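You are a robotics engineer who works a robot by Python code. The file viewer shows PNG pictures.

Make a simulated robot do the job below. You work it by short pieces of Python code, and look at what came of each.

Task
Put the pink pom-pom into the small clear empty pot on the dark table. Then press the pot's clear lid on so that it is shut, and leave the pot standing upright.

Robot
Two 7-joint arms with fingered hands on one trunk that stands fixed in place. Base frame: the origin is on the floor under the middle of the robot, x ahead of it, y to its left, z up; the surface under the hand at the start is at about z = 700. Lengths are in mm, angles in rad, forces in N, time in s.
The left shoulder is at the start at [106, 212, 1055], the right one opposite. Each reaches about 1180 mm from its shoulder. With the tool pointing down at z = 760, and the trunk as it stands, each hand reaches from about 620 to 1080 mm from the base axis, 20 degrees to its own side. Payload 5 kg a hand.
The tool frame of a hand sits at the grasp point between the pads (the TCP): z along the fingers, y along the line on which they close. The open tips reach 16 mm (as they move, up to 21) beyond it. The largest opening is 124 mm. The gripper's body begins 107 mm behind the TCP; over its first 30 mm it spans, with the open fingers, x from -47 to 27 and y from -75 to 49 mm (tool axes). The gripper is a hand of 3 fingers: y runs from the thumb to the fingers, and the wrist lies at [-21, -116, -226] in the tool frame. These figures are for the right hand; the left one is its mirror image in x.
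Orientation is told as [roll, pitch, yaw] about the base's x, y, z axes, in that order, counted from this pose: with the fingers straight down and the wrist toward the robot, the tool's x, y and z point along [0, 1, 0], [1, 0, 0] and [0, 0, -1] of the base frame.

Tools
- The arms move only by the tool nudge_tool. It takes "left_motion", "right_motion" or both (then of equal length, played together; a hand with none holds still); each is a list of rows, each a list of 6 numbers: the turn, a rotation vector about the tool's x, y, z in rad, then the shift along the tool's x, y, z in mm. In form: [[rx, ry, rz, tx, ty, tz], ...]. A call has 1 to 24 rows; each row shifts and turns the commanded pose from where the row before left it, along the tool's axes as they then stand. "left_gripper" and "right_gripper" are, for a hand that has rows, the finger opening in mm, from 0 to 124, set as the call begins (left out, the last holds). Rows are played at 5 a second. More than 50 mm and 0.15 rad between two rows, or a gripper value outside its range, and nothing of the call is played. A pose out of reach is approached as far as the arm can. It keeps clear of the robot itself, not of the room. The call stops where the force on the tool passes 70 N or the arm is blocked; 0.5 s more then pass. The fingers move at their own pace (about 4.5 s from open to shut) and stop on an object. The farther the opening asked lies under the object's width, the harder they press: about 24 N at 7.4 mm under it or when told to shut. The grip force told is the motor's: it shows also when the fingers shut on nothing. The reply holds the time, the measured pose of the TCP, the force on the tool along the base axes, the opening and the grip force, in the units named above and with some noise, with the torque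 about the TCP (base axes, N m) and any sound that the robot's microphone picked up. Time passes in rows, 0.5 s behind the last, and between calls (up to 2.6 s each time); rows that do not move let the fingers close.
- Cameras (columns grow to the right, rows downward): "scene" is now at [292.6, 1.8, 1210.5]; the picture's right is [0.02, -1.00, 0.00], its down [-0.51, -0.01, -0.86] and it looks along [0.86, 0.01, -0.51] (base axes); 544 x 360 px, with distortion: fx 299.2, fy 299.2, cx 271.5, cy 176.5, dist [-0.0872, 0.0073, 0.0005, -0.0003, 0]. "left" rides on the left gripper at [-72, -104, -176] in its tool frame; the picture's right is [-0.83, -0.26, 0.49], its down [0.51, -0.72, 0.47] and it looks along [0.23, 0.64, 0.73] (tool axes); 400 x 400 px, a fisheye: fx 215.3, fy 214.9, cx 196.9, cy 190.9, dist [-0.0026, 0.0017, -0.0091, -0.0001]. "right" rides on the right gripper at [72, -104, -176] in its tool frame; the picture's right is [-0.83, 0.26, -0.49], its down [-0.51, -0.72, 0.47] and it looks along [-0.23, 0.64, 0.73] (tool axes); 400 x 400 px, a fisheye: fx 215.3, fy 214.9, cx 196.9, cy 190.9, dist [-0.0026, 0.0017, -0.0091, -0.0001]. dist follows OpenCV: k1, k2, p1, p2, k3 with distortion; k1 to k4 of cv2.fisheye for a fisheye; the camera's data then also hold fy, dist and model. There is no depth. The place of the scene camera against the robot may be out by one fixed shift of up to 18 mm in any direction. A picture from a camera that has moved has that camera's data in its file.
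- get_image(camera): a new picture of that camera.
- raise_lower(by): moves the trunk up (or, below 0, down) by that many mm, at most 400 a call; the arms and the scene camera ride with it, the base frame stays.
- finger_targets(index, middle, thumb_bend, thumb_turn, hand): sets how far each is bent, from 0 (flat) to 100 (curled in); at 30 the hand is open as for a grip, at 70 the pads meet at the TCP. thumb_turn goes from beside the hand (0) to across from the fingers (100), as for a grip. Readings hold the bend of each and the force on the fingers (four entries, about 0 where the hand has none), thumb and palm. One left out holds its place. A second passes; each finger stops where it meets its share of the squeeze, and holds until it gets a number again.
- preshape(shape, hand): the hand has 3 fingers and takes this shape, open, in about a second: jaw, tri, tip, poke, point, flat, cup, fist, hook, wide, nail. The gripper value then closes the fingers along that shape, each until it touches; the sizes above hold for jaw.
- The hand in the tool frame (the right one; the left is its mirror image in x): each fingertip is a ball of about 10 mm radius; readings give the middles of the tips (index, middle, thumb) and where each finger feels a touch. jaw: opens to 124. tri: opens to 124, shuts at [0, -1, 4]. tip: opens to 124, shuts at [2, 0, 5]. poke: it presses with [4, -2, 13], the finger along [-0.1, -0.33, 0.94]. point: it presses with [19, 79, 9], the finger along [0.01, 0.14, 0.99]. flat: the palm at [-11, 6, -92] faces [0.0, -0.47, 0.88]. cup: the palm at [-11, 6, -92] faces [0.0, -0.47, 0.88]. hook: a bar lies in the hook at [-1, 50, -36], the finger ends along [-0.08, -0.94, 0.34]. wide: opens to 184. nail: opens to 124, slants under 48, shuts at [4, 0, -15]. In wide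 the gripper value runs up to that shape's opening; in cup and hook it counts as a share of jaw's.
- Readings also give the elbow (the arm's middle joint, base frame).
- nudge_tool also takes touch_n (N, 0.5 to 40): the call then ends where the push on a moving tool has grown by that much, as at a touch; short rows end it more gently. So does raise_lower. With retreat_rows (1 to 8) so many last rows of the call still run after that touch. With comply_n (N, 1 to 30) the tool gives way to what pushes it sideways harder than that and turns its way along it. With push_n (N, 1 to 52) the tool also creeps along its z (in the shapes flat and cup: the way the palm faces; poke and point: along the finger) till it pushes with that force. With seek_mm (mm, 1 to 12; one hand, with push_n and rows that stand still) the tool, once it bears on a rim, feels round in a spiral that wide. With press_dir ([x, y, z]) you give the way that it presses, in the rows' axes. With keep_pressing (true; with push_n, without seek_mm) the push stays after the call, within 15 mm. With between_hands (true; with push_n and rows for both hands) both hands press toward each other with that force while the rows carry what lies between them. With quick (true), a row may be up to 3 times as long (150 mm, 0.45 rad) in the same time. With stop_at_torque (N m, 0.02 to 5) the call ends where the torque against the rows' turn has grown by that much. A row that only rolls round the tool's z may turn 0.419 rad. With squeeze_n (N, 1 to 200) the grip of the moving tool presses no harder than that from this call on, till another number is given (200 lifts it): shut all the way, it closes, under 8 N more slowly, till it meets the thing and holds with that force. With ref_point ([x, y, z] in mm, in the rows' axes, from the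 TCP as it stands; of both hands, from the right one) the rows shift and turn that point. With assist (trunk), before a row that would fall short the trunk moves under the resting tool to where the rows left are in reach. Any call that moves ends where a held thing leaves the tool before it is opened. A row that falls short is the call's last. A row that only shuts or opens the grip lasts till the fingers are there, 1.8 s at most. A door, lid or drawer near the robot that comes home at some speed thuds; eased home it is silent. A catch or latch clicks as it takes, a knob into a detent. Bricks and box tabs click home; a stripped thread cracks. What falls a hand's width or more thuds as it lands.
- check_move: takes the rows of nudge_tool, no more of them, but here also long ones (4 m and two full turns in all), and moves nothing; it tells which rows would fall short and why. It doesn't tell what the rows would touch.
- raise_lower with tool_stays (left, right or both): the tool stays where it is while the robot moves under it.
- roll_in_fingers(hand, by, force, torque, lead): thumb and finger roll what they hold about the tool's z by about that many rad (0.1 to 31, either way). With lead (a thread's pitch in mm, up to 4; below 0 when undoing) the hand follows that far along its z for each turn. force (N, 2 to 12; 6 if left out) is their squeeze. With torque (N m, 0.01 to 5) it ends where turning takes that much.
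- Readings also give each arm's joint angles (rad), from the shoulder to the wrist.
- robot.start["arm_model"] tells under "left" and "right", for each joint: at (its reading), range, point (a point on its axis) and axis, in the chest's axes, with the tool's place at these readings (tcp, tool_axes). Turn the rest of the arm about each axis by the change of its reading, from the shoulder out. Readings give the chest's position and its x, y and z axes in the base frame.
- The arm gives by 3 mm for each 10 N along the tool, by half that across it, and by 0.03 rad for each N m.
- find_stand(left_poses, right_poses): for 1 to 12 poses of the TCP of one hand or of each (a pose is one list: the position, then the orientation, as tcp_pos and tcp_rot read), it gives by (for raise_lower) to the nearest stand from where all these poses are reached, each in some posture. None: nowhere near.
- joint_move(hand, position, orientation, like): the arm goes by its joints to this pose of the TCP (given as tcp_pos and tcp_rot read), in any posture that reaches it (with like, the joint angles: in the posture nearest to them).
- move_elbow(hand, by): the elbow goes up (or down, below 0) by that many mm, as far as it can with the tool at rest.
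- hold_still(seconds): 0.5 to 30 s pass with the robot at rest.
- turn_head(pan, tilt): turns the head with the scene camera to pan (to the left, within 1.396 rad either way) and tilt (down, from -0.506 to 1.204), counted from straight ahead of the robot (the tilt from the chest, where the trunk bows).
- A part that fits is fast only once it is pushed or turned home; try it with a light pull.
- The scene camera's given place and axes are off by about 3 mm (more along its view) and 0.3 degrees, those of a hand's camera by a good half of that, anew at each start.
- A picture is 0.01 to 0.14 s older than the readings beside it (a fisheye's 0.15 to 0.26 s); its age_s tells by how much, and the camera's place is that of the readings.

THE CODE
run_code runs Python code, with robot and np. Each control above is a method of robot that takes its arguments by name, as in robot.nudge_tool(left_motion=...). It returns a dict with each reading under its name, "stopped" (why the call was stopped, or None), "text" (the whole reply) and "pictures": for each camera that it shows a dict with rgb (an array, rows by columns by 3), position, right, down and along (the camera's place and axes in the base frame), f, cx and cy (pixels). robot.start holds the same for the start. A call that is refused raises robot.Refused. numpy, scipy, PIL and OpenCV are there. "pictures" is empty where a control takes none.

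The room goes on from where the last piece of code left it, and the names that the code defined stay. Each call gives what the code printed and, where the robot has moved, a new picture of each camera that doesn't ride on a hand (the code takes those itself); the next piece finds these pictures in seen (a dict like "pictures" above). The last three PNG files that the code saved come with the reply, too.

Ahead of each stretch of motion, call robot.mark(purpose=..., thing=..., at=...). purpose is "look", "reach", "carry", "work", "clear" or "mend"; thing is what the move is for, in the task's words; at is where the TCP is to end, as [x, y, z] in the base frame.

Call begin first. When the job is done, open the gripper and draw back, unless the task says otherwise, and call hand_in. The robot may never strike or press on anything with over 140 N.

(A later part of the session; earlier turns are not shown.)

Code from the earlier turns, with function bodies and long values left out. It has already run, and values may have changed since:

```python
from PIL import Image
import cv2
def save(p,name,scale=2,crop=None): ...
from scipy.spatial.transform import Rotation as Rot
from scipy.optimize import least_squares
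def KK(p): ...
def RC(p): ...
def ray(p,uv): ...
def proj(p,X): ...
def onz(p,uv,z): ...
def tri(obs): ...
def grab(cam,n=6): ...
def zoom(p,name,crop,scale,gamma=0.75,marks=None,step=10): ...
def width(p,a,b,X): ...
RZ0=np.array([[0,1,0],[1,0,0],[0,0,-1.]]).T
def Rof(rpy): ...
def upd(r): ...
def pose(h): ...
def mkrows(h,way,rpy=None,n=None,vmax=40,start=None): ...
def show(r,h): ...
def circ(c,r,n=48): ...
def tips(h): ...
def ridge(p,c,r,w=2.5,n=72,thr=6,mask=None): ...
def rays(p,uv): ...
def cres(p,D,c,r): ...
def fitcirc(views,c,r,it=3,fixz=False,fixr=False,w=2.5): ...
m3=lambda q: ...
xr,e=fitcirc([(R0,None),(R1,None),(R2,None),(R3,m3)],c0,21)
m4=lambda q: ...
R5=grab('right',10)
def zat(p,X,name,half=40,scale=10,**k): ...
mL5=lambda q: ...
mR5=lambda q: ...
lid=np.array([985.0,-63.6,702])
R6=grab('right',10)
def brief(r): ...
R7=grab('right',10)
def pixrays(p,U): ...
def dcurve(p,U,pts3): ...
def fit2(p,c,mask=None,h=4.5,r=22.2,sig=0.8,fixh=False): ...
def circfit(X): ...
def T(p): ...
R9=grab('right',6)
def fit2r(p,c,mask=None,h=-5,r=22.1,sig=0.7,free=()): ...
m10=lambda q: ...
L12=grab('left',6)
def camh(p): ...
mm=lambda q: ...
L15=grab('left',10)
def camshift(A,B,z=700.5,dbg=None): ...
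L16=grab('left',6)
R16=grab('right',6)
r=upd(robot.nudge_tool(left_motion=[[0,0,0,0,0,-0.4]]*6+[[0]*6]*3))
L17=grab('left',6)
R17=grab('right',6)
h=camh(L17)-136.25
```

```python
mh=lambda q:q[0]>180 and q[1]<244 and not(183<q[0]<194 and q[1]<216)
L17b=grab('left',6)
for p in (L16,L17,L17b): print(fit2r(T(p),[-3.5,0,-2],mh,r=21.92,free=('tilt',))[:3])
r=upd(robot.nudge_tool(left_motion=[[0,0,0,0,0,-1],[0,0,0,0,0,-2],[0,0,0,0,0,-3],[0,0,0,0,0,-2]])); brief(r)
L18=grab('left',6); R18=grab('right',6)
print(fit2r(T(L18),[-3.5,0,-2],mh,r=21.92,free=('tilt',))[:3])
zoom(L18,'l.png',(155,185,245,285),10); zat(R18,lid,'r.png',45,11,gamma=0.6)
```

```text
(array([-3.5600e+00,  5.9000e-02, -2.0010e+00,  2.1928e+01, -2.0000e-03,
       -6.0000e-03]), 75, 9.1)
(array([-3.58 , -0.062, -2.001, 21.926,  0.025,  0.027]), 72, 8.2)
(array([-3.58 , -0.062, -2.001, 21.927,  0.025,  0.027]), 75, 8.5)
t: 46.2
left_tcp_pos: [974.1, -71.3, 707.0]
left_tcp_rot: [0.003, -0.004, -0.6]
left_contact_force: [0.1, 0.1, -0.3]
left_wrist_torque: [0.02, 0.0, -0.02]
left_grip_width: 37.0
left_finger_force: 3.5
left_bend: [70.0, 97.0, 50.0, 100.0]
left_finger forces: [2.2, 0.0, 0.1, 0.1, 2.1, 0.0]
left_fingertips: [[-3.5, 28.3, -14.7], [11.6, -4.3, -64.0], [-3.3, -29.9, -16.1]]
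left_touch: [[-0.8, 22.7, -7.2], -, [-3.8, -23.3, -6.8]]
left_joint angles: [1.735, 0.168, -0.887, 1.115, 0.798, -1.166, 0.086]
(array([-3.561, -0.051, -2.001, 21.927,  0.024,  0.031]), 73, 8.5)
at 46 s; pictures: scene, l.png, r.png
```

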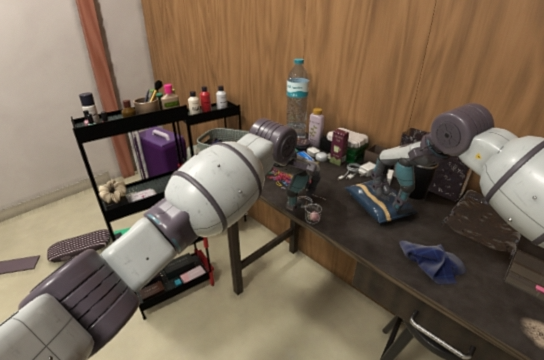

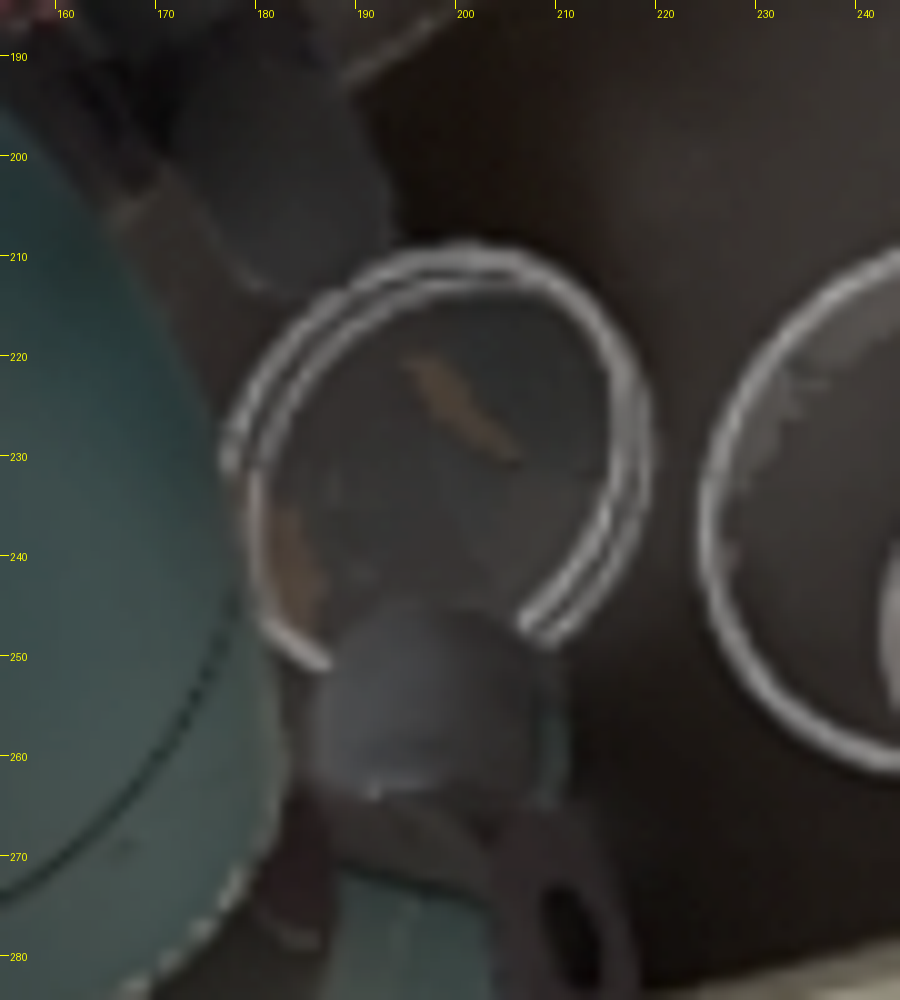

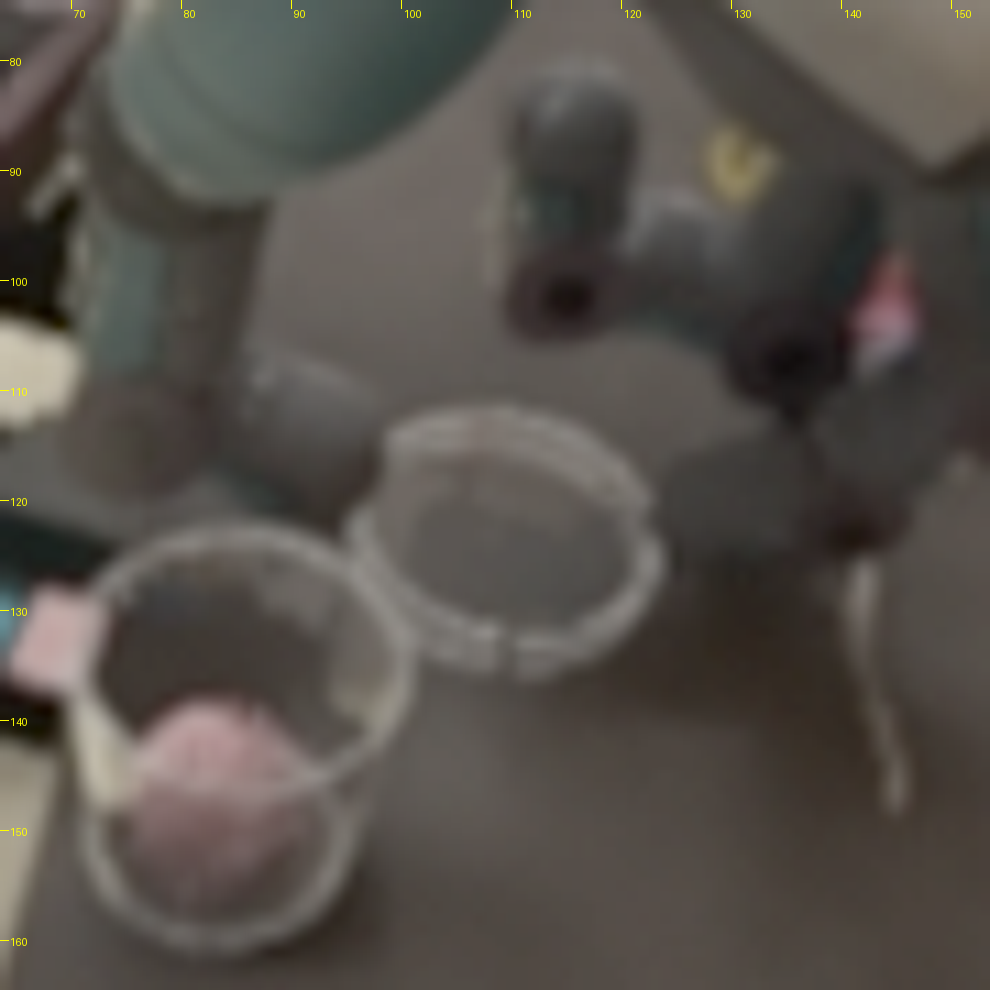

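```python
p,R=pose('left')
potT,e=fitcirc([(T(L18),None)],R.T@(np.array([911,-93,735.])-p),20.5,fixr=True,it=4); print(potT,e,p+R@potT[:3])
potW=p+R@potT[:3]
R1_=R@Rot.from_rotvec([-0.025,-0.035,0]).as_matrix(); rpy1=Rot.from_matrix(R1_@RZ0.T).as_euler('xyz'); print(rpy1)
lidT=np.array([-3.4,0.25,-1.5])
tg=potW+[0,0,7.5]-R1_@lidT; print(tg)
rows=mkrows('left',[[p[0],p[1],760],[p[0]-10,p[1]-3,752],[tg[0]+4,tg[1]+1,752],tg],rpy1,n=12)
q=p.copy();Rq=R.copy(); ok=True
for w in rows:
    q=q+Rq@np.array(w[3:]);Rq=Rq@Rot.from_rotvec(w[:3]).as_matrix(); print(q.round(1))
    if np.linalg.norm(q[:2]-p[:2])>9 and q[2]<738: ok=False
assert ok and np.linalg.norm(potW-[911,-93,735])<3
robot.mark(purpose='carry',thing="pot's clear lid",at=[float(tg[0]),float(tg[1]),733])
r=upd(robot.nudge_tool(left_motion=rows+[[0]*6])); brief(r)
L19=grab('left',10); R19=grab('right',10); S19=grab('scene',10)
zoom(L19,'l.png',(165,195,245,285),11); zat(R19,xr[:3],'r.png',32,15,gamma=0.6); zoom(S19,'s.png',(290,185,336,230),20)
```

```text
[-53.03969706 -39.57932547 -28.90687987  20.5       ] [(72, 0.17)] [911.34183183 -92.73400971 735.58908408]
[-0.03200781 -0.02899609 -0.59963739]
[913.06471398 -89.85352258 741.47447238]
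[974.1 -71.3 708.9]
[974.  -71.3 714.3]
[973.6 -71.4 722.4]
[972.2 -71.9 732.5]
[967.8 -73.2 743. ]
[958.1 -76.2 749.4]
[946.5 -79.7 750.8]
[935.5 -83.1 750. ]
[925.9 -86.  748.3]
[918.5 -88.3 745.9]
[914.1 -89.6 743.1]
[913.1 -89.9 741.5]
t: 48.8
left_tcp_pos: [913.6, -88.8, 742.3]
left_tcp_rot: [-0.029, -0.028, -0.597]
left_contact_force: [0.1, -1.3, 0.4]
left_wrist_torque: [-0.01, 0.01, 0.01]
left_grip_width: 36.8
left_finger_force: 3.8
left_bend: [70.0, 97.0, 50.0, 100.0]
left_finger forces: [3.1, 0.1, 0.0, 0.1, 3.0, 0.0]
left_fingertips: [[-3.9, 27.5, -13.9], [11.6, -4.3, -64.0], [-3.3, -29.9, -16.1]]
left_touch: [[-3.1, 23.2, -5.5], -, [-5.2, -21.3, -6.3]]
left_joint angles: [1.689, 0.229, -0.883, 1.367, 0.777, -1.26, 0.236]
at 49 s; pictures: scene, l.png, r.png, s.png
```

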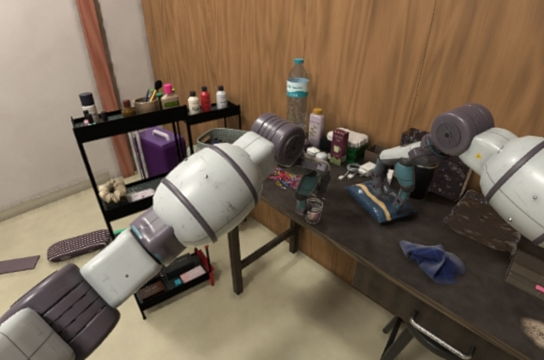

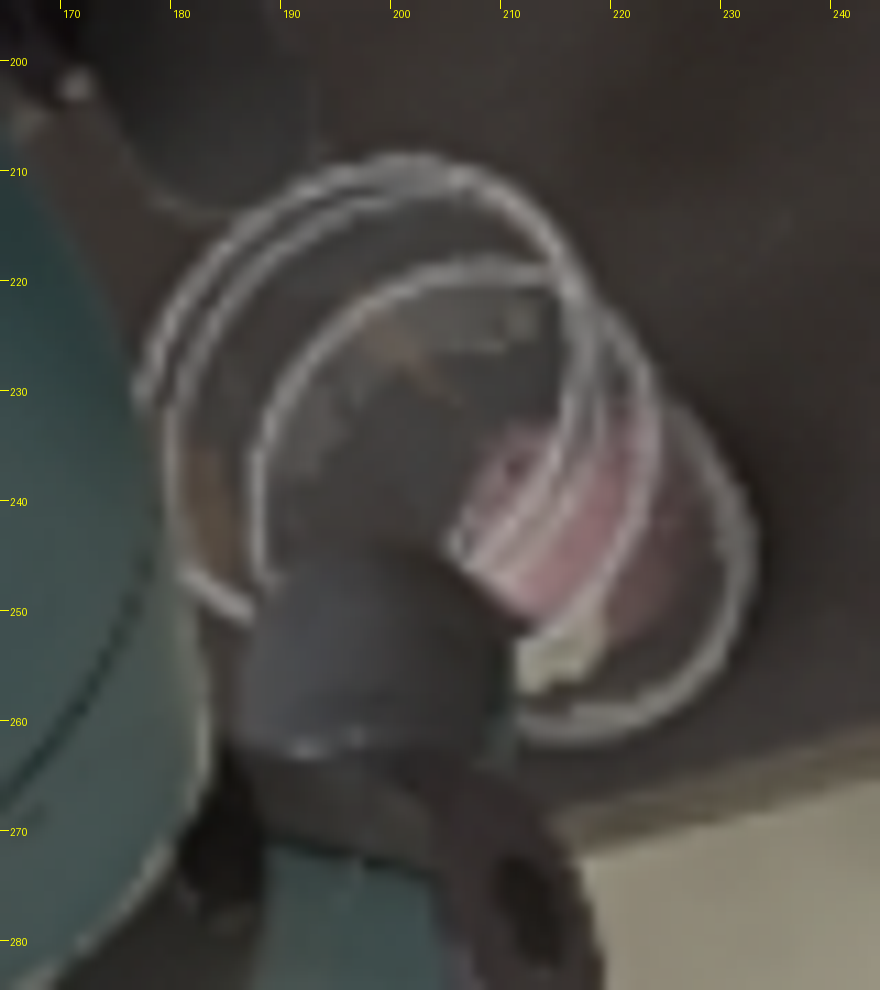

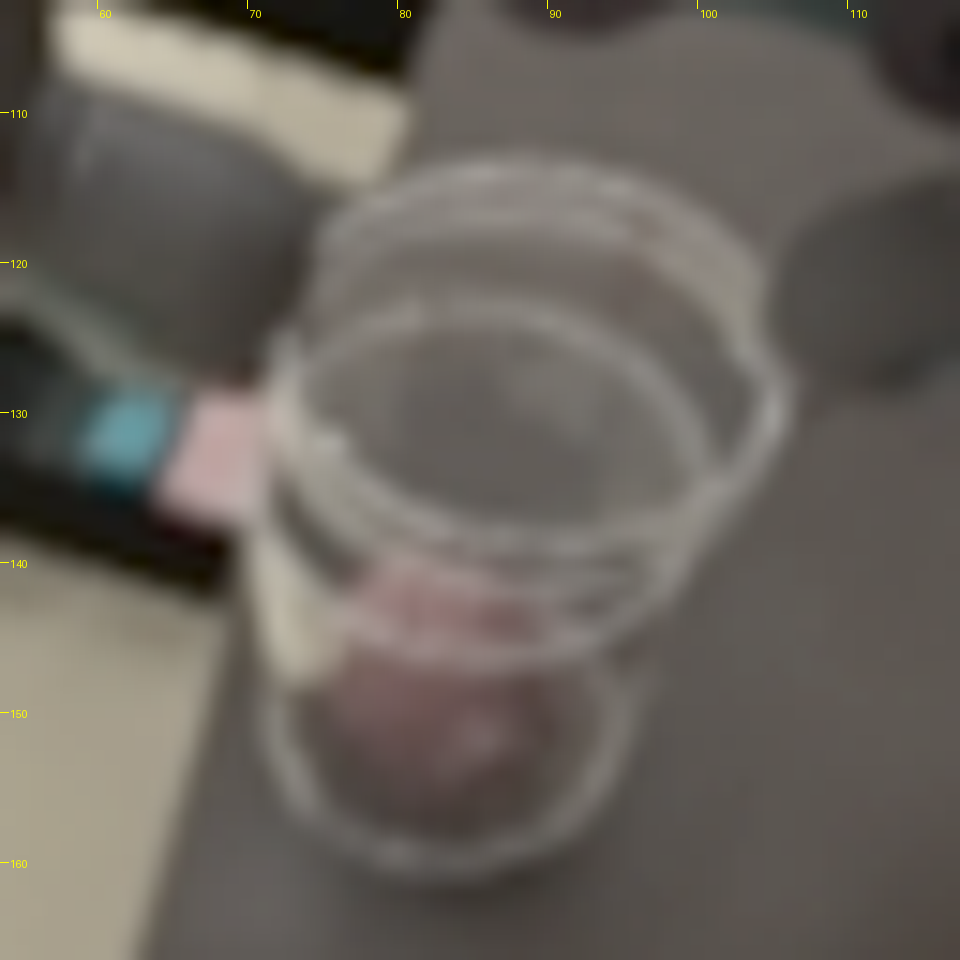

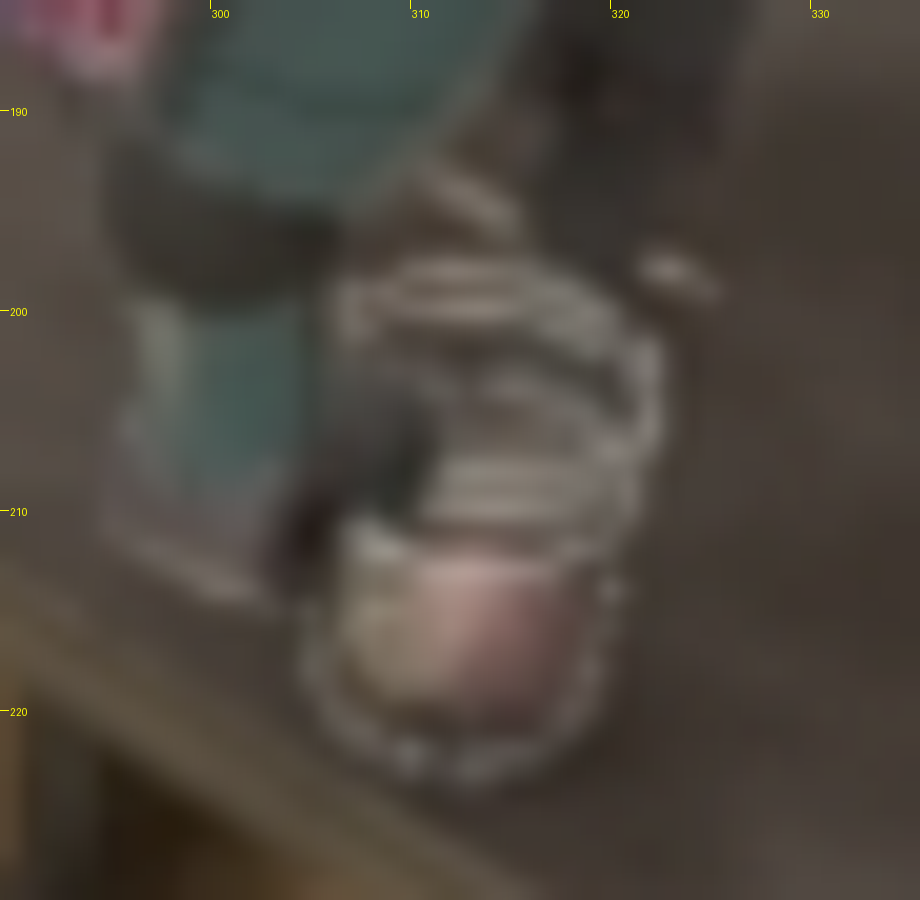

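```python
POT=np.array([911.2,-92.9,735.0])
def joint(views,d0=(0,0,8),tilt0=(0,0),sigs=(1.3,1.0,None),fixtilt=False,rl_=21.9,rp=20.5,POT=POT):
    # x: lid offset from the rim (3), lid tilt (2), a shift of each camera (2 each)
    x=np.r_[d0,tilt0,np.concatenate([v[3] for v in views])].astype(float)
    def rings(x,i):
        c=POT+np.r_[x[5+2*i:7+2*i],0]; Rm=Rot.from_rotvec([x[3],x[4],0]).as_matrix()
        return [circ(c,rp,360)]+[circ([0,0,z],rl_,360)@Rm.T+c+x[:3] for z in (0,5)]
    for sg_ in sigs:
        D=[]
        for i,(p,mask,s0,_) in enumerate(views):
            sg=s0 if sg_ is None else max(sg_*s0/0.75,s0); g=p['rgb'][:,:,1].astype(float)
            rg=rings(x,i); u0,v0=proj(p,rg[1].mean(0))[0].astype(int)
            U=np.array([(u,v) for u in range(u0-36,u0+37) for v in range(v0-36,v0+37) if mask((u,v))],float)
            U=U[np.min([np.abs(dcurve(p,U,a)) for a in rg],0)<1.3+2*sg]
            B=[np.ones(len(U))]; w=(U-U.mean(0))/20; B+= [w[:,0],w[:,1],w[:,0]**2,w[:,1]**2,w[:,0]*w[:,1]]
            D.append((p,U,g[U[:,1].astype(int),U[:,0].astype(int)],sg,np.array(B).T))
        def f(x):
            out=[]
            for i,(p,U,I,sg,B) in enumerate(D):
                G=[a*np.exp(-dcurve(p,U,c)**2/2/sg**2) for a,c in zip((0.7,0.6,0.8),rings(x,i))]
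                A=np.c_[1-(1-G[0])*(1-G[1])*(1-G[2]),B]; k=np.linalg.lstsq(A,I,rcond=None)[0]; out.append(A@k-I)
            return np.concatenate(out+[1e5*fixtilt*(x[3:5]-tilt0)])
        s=least_squares(f,x,x_scale=[1,1,1,.05,.05]+[1]*(len(x)-5),loss='soft_l1',f_scale=8); x=s.x
    return x,[rings(x,i) for i in range(len(views))]
mLh=lambda q:q[0]>179 and not(q[1]>242 and q[0]<212) and not(q[1]>248 and q[0]<221) and not(183<q[0]<193 and q[1]<213)
mRh=lambda q:q[0]>75.5
mSh=lambda q:not(q[0]<312 and q[1]<213) and q[1]>196
sS=(onz(S19,(313,207.9),735)-POT)[:2]; sR=(fitcirc([(R5,mR5)],[911,-93,735],20.4,fixz=True)[0][:3]-POT)[:2]; print(sS,sR)
V=[(L19,mLh,0.7,[0,0]),(R19,mRh,0.85,sR)]
x,rg=joint(V); print(x.round(3))
x3,rg3=joint(V+[(S19,mSh,0.6,sS)],d0=x[:3],sigs=(None,)); print(x3.round(3))
print(fit2r(T(L19),[-3.4,0.2,-1.5],lambda q: mh(q) and (q[1]<217 or q[0]<186 or (208<q[0]<220 and 226<q[1]<244)),r=21.92,free=('tilt',))[:3])
cols=['lime','red','cyan']
zoom(L19,'l.png',(170,200,240,270),13,marks=[(a[::8],c) for a,c in zip(rg[0],cols)]); zat(R19,xr[:3],'r.png',30,15,gamma=0.6,marks=[(a[::8],c) for a,c in zip(rg[1],cols)])
```

```text
[18.64333656 -4.43123959] [ 0.43399935 -0.39903793]
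[ 2.6960e+00 -1.0670e+00  1.0295e+01  7.0000e-03  5.0000e-03 -2.2650e+00
  4.8600e-01  1.5660e+00 -3.5500e-01]
[ 2.8980e+00 -1.0090e+00  1.0084e+01  1.1000e-02  5.0000e-03 -2.2510e+00
  4.1100e-01  1.5240e+00 -2.8800e-01  1.6467e+01 -4.5910e+00]
(array([-3.884,  0.734, -1.501, 21.927,  0.042,  0.055]), 58, 12.4)
at 49 s; pictures: l.png, r.png
```

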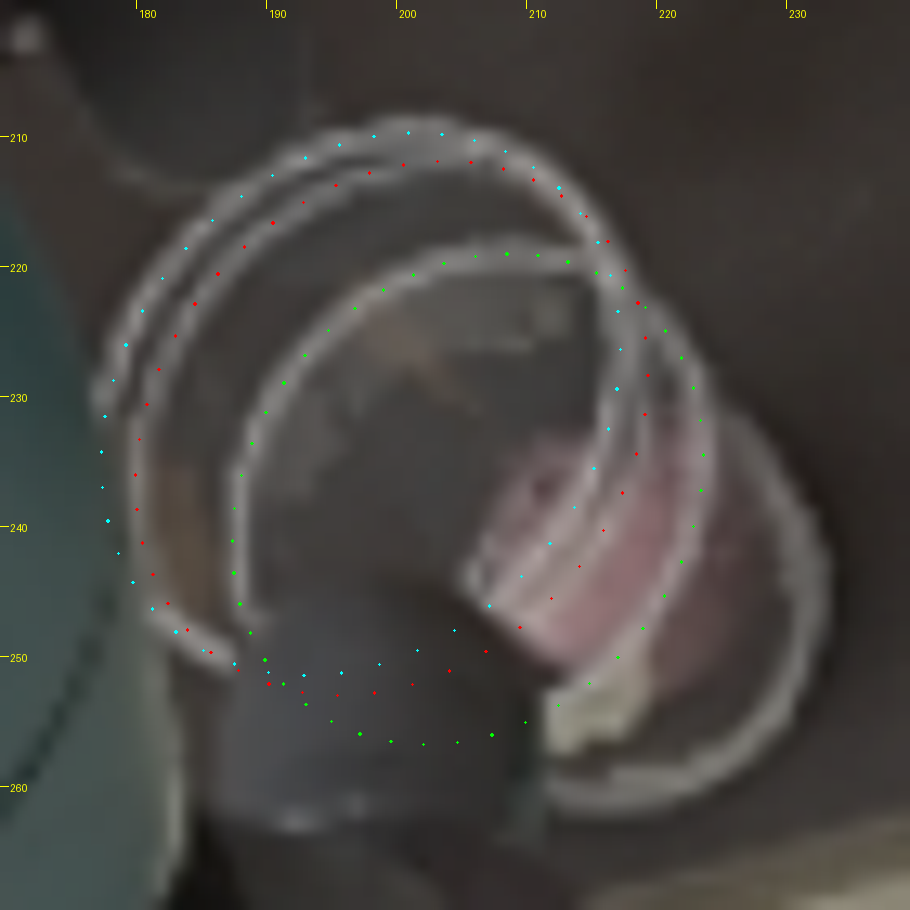

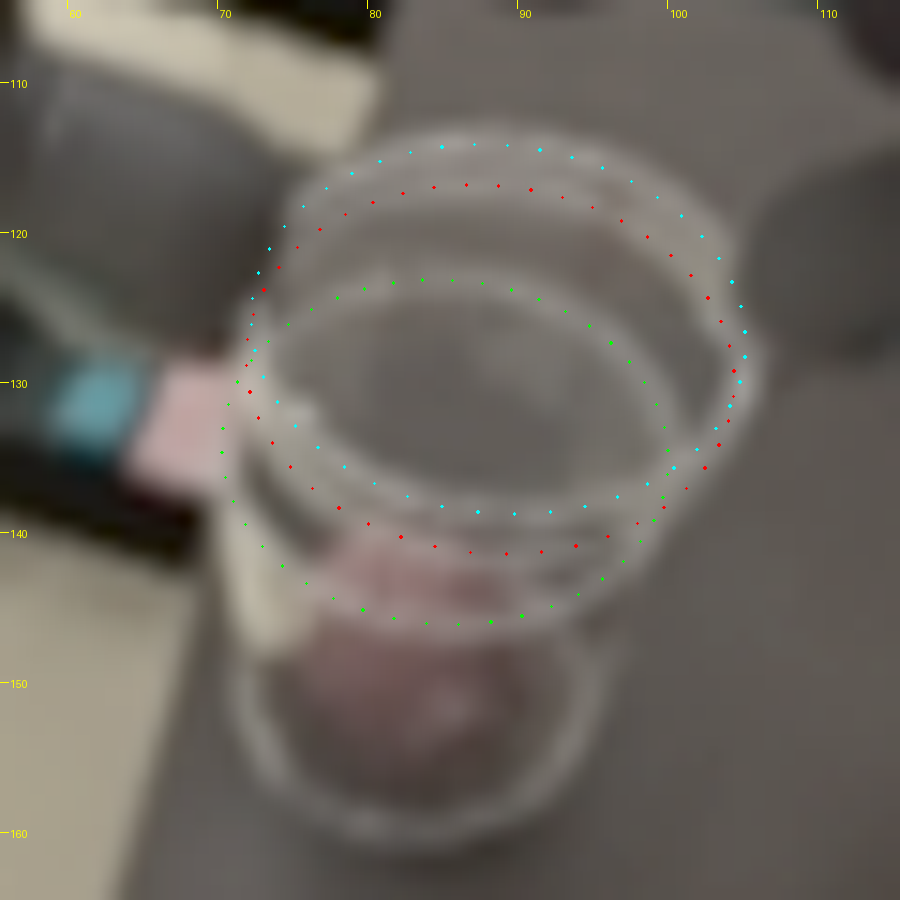

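```python
def asR(p): q=dict(R5); q['rgb']=p['rgb']; return q
def reg(a,b,box):
    ga=a['rgb'].mean(2).astype(np.float32)[box[1]:box[3],box[0]:box[2]]; gb=b['rgb'].mean(2).astype(np.float32)[box[1]:box[3],box[0]:box[2]]
    _,W=cv2.findTransformECC(ga,gb,np.eye(2,3,dtype=np.float32),cv2.MOTION_TRANSLATION,(3,100,1e-6),None,1); return W[:,2].round(2)
print([reg(R5,b,(140,165,195,270)) for b in (R6,R18,R19)],[reg(R5,b,(15,120,68,165)) for b in (R6,R18,R19)],[reg(R5,b,(66,150,100,168)) for b in (R6,R18,R19)])
mRp=lambda q:q[0]>73 and not (q[0]<90 and q[1]>138)
for b in (R5,R6,R7,R9): print(fitcirc([(asR(b),mRp)],[911,-93,735],20.4,fixz=True))
for d0 in ([0,0,8],[1.5,-1,9],[3,0,11]):
    x,rg=joint([(L19,mLh,0.7,[-2,0.5]),(asR(R19),mRh,0.85,sR)],d0=d0,sigs=(0.9,None,None)); print(x.round(2))
zoom(asR(R19),'r.png',(60,105,112,165),16,gamma=0.8,marks=[(a[::8],c) for a,c in zip(rg[1],cols)])
```

```text
[array([ 0.07, -0.08], dtype=float32), array([ 0.05, -0.05], dtype=float32), array([ 0.05, -0.03], dtype=float32)] [array([-0.01, -0.02], dtype=float32), array([-0.01, -0.01], dtype=float32), array([0.02, 0.06], dtype=float32)] [array([ 0.  , -0.15], dtype=float32), array([ 0.04, -0.02], dtype=float32), array([-0.03,  0.04], dtype=float32)]
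(array([911.65681302, -93.30772937, 735.        ,  20.18430561]), [(45, 0.16)])
(array([911.82052981, -92.99866429, 735.        ,  20.20413257]), [(45, 0.16)])
(array([911.88199508, -93.40307093, 735.        ,  20.05330575]), [(45, 0.34)])
(array([911.94614118, -93.59066406, 735.        ,  20.14816192]), [(45, 0.2)])
[ 2.76 -1.07 10.2   0.    0.   -2.26  0.49  0.18 -0.04]
[ 2.76 -1.07 10.2   0.    0.   -2.26  0.49  0.18 -0.05]
[ 2.76 -1.07 10.2   0.    0.   -2.26  0.49  0.18 -0.05]
at 49 s; pictures: r.png
```

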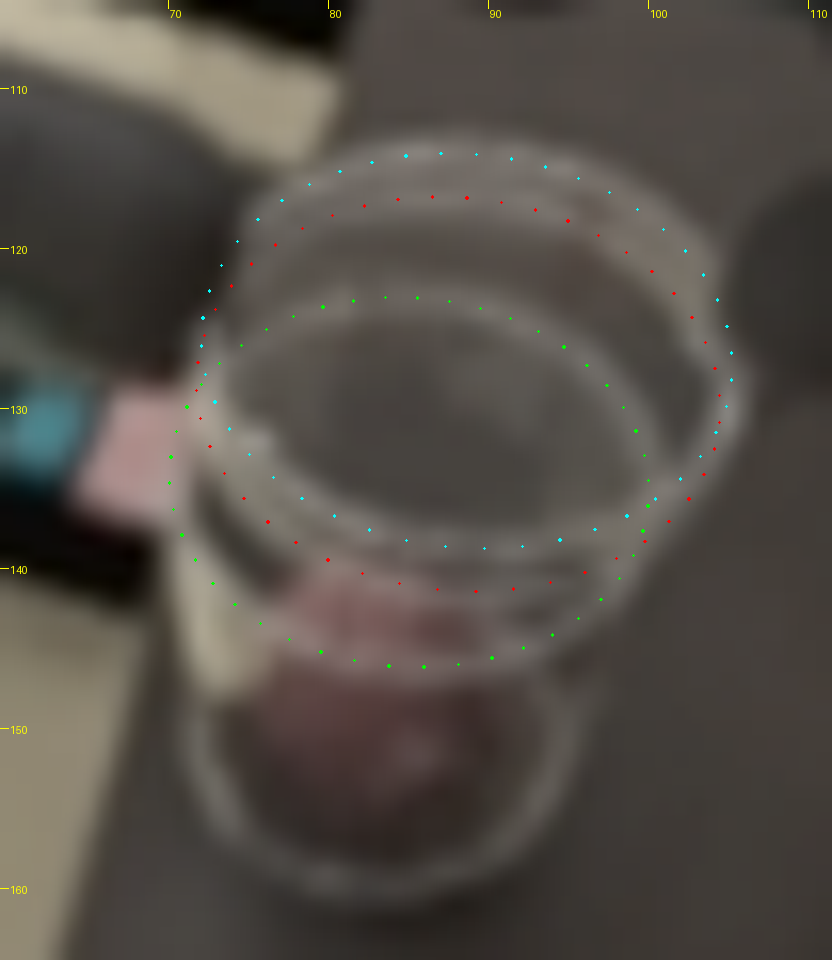

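```python
p,R=pose('left')
dW=np.array([[-1.4,0.6,-2.5],[-1.0,0.4,-3.5],[0,0,-1.8]])
r=upd(robot.nudge_tool(left_motion=[[0,0,0,*map(float,R.T@d)] for d in dW]+[[0]*6])); brief(r)
L20=grab('left',10); R20=grab('right',10); S20=grab('scene',10)
x,rg=joint([(L20,mLh,0.7,[-1.5,0.3]),(asR(R20),mRh,0.85,sR)],d0=[0,0,2.5],sigs=(0.9,None,None)); print(x.round(2))
zoom(L20,'l.png',(170,200,240,270),13,marks=[(a[::8],c) for a,c in zip(rg[0],cols)]); zoom(asR(R20),'r.png',(60,105,112,165),16,gamma=0.8,marks=[(a[::8],c) for a,c in zip(rg[1],cols)]); zoom(S20,'s.png',(290,185,336,230),20)
```

```text
t: 49.8
left_tcp_pos: [911.6, -89.0, 734.0]
left_tcp_rot: [-0.029, -0.028, -0.597]
left_contact_force: [-0.4, 0.2, 1.6]
left_wrist_torque: [-0.02, 0.0, 0.03]
left_grip_width: 36.8
left_finger_force: 3.1
left_bend: [70.0, 97.0, 50.0, 100.0]
left_finger forces: [3.4, 0.1, 0.1, 0.0, 3.0, 0.1]
left_fingertips: [[-3.9, 27.5, -13.9], [11.6, -4.3, -64.0], [-3.3, -29.9, -16.1]]
left_touch: [[-2.4, 24.0, -6.2], -, [-5.9, -22.0, -7.0]]
left_joint angles: [1.677, 0.234, -0.883, 1.374, 0.771, -1.253, 0.237]
[-1.59  0.85  3.13  0.01  0.01  0.35  0.25  0.29 -0.14]
at 50 s; pictures: scene, l.png, r.png, s.png
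```

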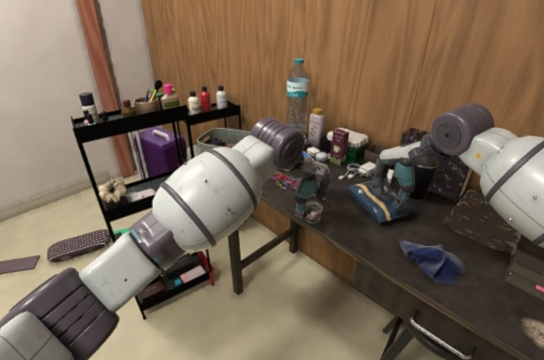

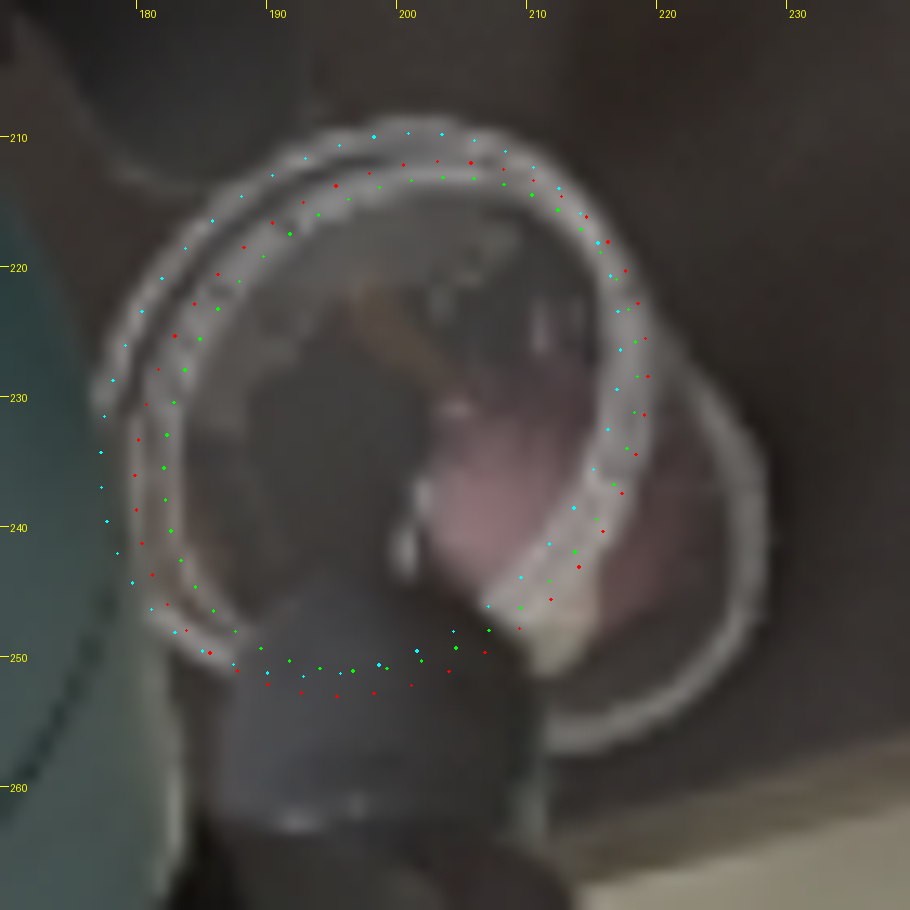

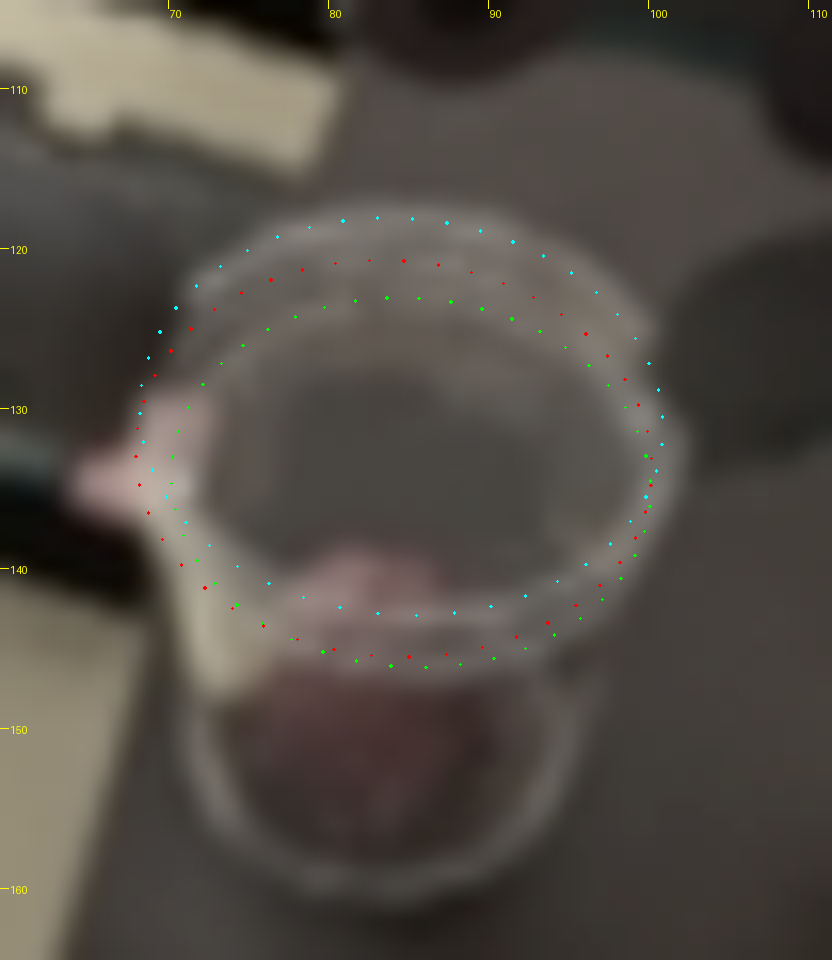

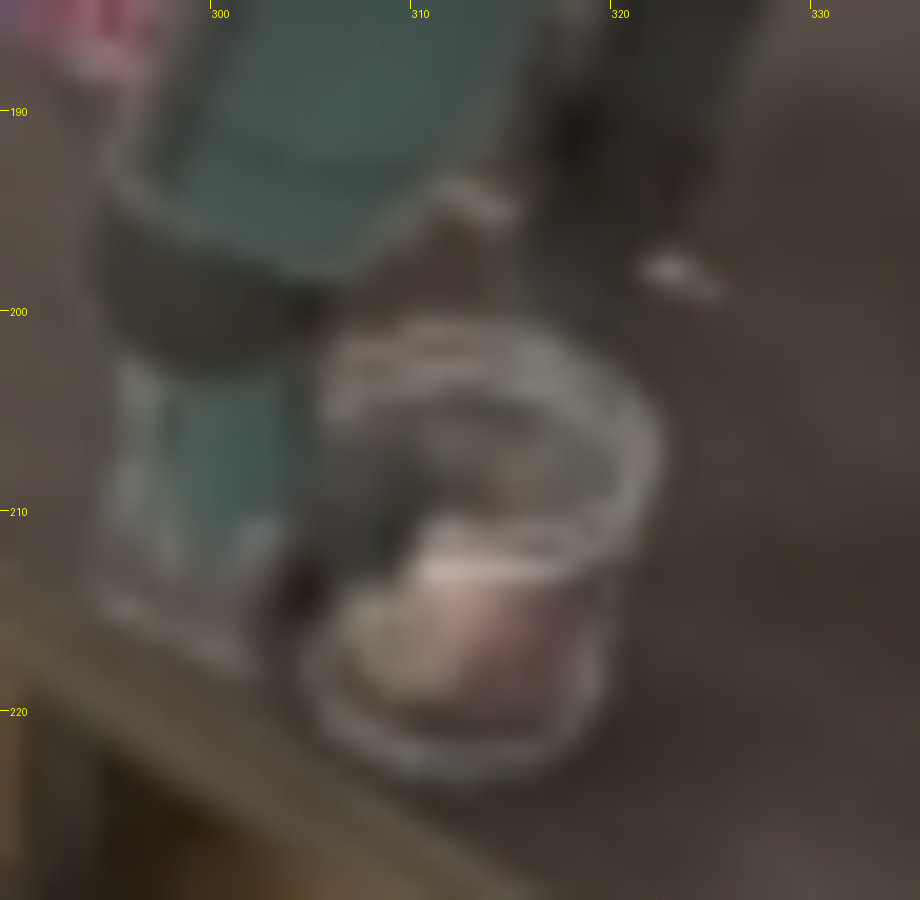

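```python
r=upd(robot.hold_still(seconds=0.6)); brief(r)
L21=grab('left',10); R21=grab('right',10); S21=grab('scene',10)
for d0 in ([-1.6,0.8,3],[-1,1,1.5],[0,0,1]):
    x,rg=joint([(L21,mLh,0.7,[0,0.3]),(asR(R21),mRh,0.85,sR)],d0=d0,sigs=(0.9,None,None)); print(x.round(2))
print('thumb shift in right picture 19->20, 20->21',reg(R20,R21,(45,60,130,108)), 'world shift in left picture',reg(L20,L21,(230,60,340,130)))
zoom(L21,'l.png',(170,200,240,270),13); zoom(asR(R21),'r.png',(50,95,122,175),12,gamma=0.8)
```

```text
t: 50.4
left_tcp_pos: [911.5, -89.0, 734.0]
left_tcp_rot: [-0.029, -0.028, -0.597]
left_contact_force: [-0.3, -0.8, 0.8]
left_mean force: [0.17, -0.12, 0.26]
left_wrist_torque: [-0.02, -0.03, -0.01]
left_grip_width: 36.8
left_finger_force: 2.8
left_bend: [70.0, 97.0, 50.0, 100.0]
left_finger forces: [3.3, 0.0, 0.0, 0.0, 3.0, 0.0]
left_fingertips: [[-3.9, 27.5, -13.9], [11.6, -4.3, -64.0], [-3.3, -29.9, -16.1]]
left_touch: [[-2.7, 23.0, -6.0], -, [-4.6, -22.0, -7.4]]
left_joint angles: [1.677, 0.234, -0.883, 1.374, 0.771, -1.253, 0.237]
[-1.74  0.43  2.22 -0.01  0.    1.08  0.4   0.38 -0.41]
[-1.74  0.43  2.22 -0.01  0.    1.08  0.4   0.38 -0.41]
[-1.74  0.43  2.22 -0.01  0.    1.08  0.4   0.38 -0.41]
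thumb shift in right picture 19->20, 20->21 [-0.01  0.47] world shift in left picture [-0.28 -0.45]
at 50 s; pictures: scene, l.png, r.png
```

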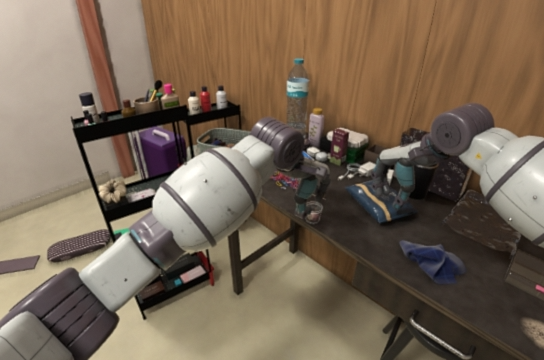

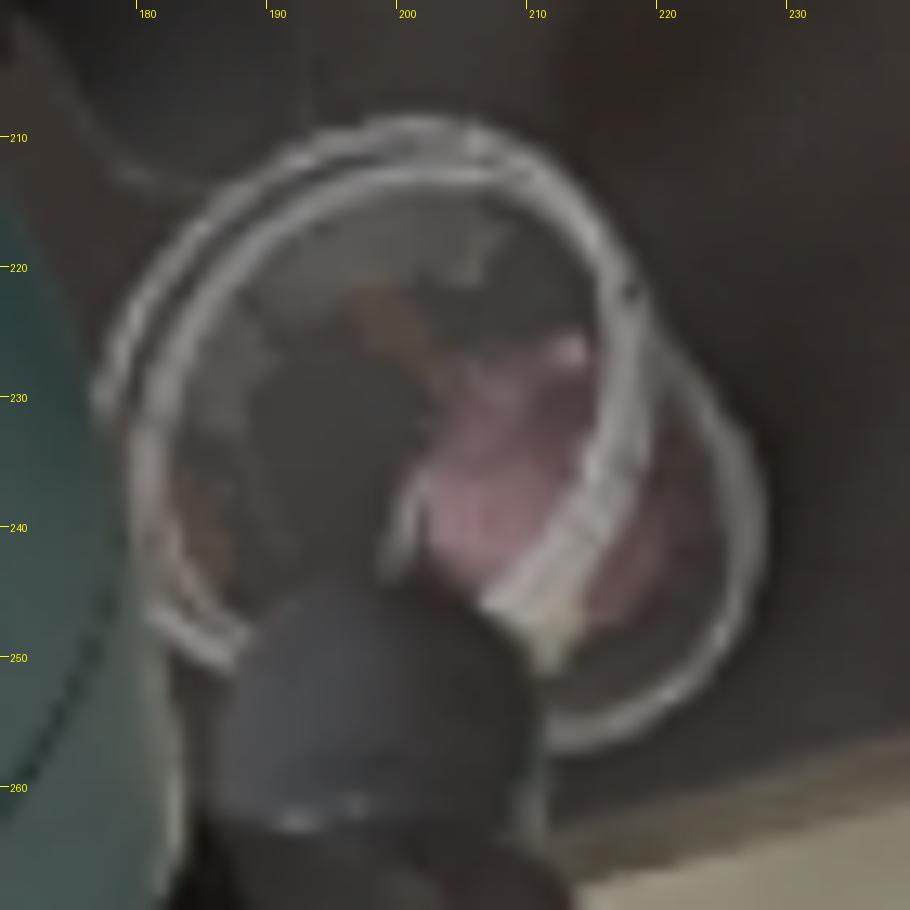

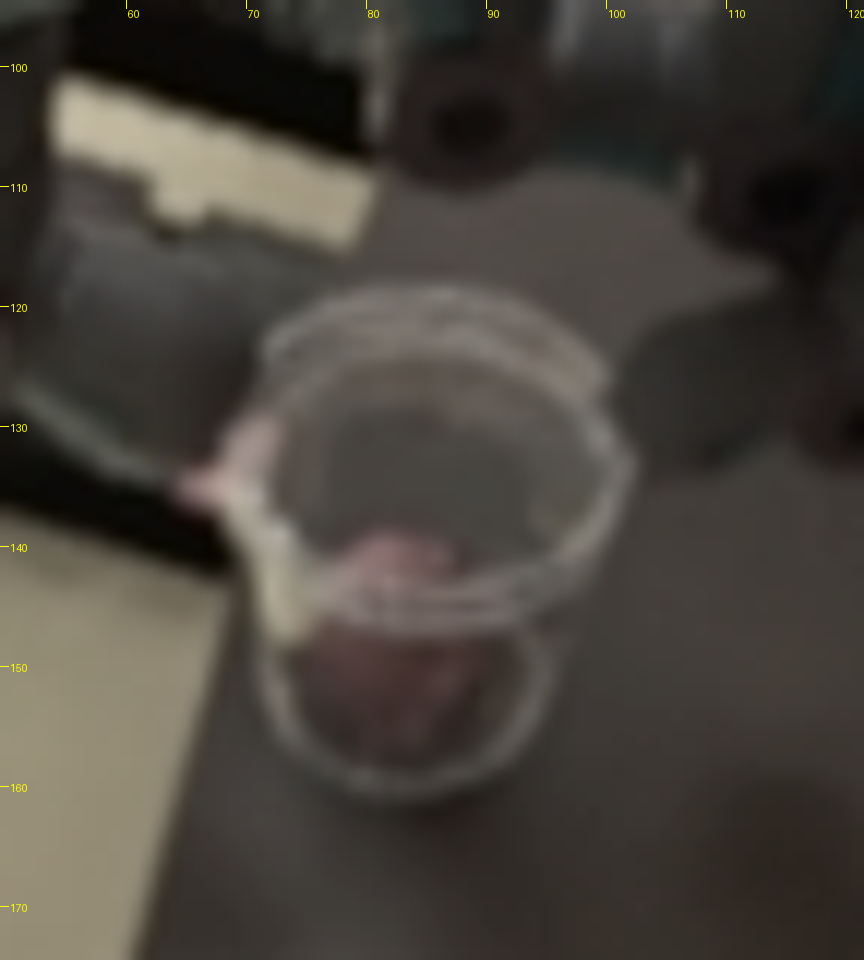

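```python
p,R=pose('left')
r=upd(robot.nudge_tool(left_motion=[[0,0,0,*map(float,R.T@np.array([0.8,-0.27,0]))]]*2+[[0]*6]*3)); brief(r)
L22=grab('left',10); R22=grab('right',10)
for d0 in ([-1,0.3,2.2],[1,0,2.2]):
    x,rg=joint([(L22,mLh,0.7,[0.5,0.3]),(asR(R22),mRh,0.85,sR)],d0=d0,sigs=(0.9,None,None)); print(x.round(2))
zoom(L22,'l.png',(170,200,240,270),13,marks=[(a[::12],c) for a,c in zip(rg[0],cols)]); zoom(asR(R22),'r.png',(50,95,122,175),12,gamma=0.8)
```

```text
t: 51.5
left_tcp_pos: [913.2, -88.8, 735.3]
left_tcp_rot: [-0.029, -0.027, -0.598]
left_contact_force: [0.1, -0.2, -0.3]
left_mean force: [-0.1, 0.41, 0.28]
left_wrist_torque: [0.02, -0.03, 0.0]
left_grip_width: 36.7
left_finger_force: 2.9
left_bend: [70.0, 97.0, 50.0, 100.0]
left_finger forces: [3.2, 0.0, 0.0, 0.0, 2.6, 0.0]
left_fingertips: [[-3.9, 27.3, -14.8], [11.6, -4.3, -64.0], [-3.3, -29.9, -16.1]]
left_touch: [[-1.6, 21.5, -6.4], -, [-3.2, -23.4, -6.9]]
left_joint angles: [1.679, 0.232, -0.883, 1.368, 0.773, -1.251, 0.234]
[-1.02  0.69  2.1  -0.    0.    0.22 -0.36  1.14 -0.26]
[-1.02  0.69  2.1  -0.    0.    0.22 -0.36  1.14 -0.26]
at 52 s; pictures: scene, l.png, r.png
```

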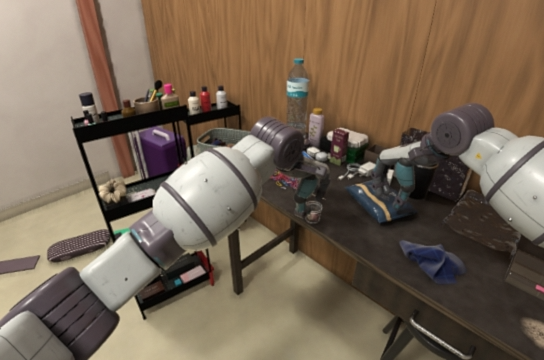

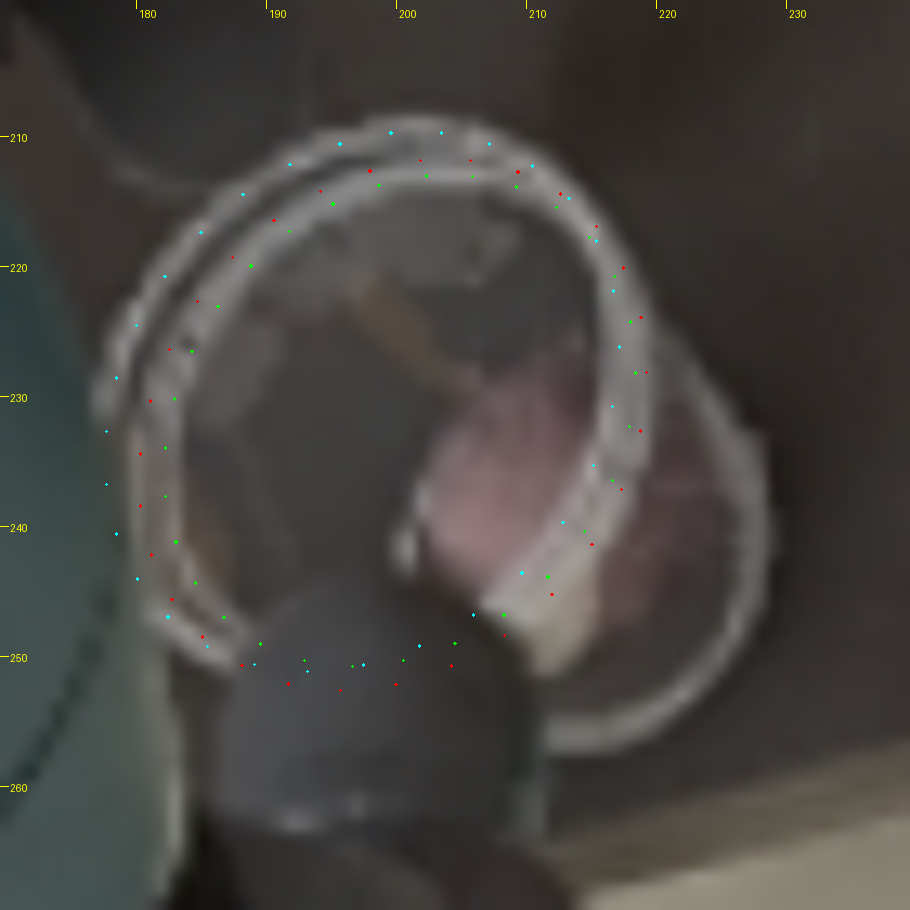

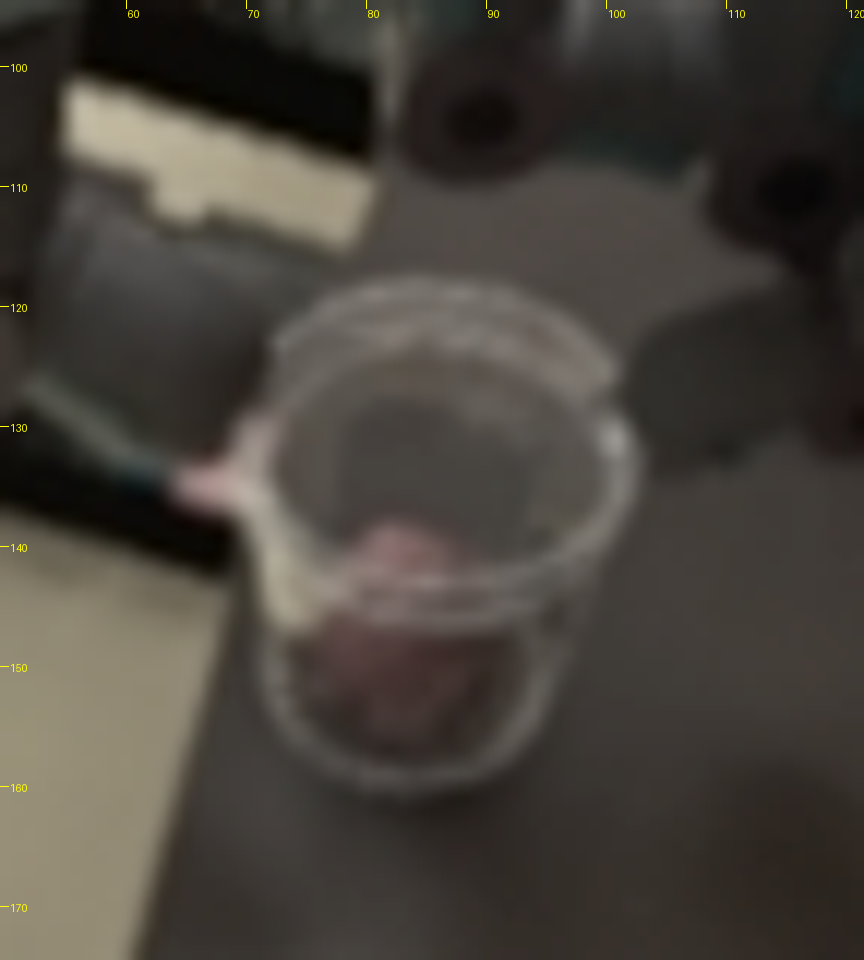

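```python
mb=lambda q:q[1]>150
for n,b in (('5',R5),('18',R18),('19',R19),('20',R20),('21',R21),('22',R22)):
    print(n,fitcirc([(asR(b),mb)],[912,-93,701],17.6,fixz=True,fixr=True)[0].round(2),reg(R5,b,(66,150,100,168)),reg(R5,b,(140,165,195,270)))
print('hand',reg(R21,R22,(82,70,130,112)),reg(R20,R21,(82,70,130,112)),'left world',reg(L21,L22,(230,60,340,130)))
J=(proj(R5,POT+np.eye(3))-proj(R5,POT)).T; print(J.round(2))
W=Image.new('RGB',(1440,660))
for i,b in enumerate((R20,R21,R22)): W.paste(zoom(b,None,(62,105,110,171),10,gamma=0.7),(480*i,0))
W.save('r.png')
```

```text
5 [912.28 -92.43 701.    17.6 ] [0. 0.] [-0.  0.]
18 [912.48 -92.3  701.    17.6 ] [ 0.04 -0.02] [ 0.05 -0.05]
19 [912.38 -92.45 701.    17.6 ] [-0.03  0.04] [ 0.05 -0.03]
20 [912.49 -92.35 701.    17.6 ] [0.05 0.03] [ 0.03 -0.09]
21 [912.41 -92.5  701.    17.6 ] [0.17 0.02] [ 0.07 -0.05]
22 [913.1  -92.13 701.    17.6 ] [ 0.31 -0.25] [ 0.08 -0.03]
hand [ 0.85 -0.52] [-0.2   0.87] left world [ 1.06 -0.01]
[[ 0.62 -0.39  0.09]
 [-0.28 -0.49 -0.51]]
at 52 s; pictures: r.png
```

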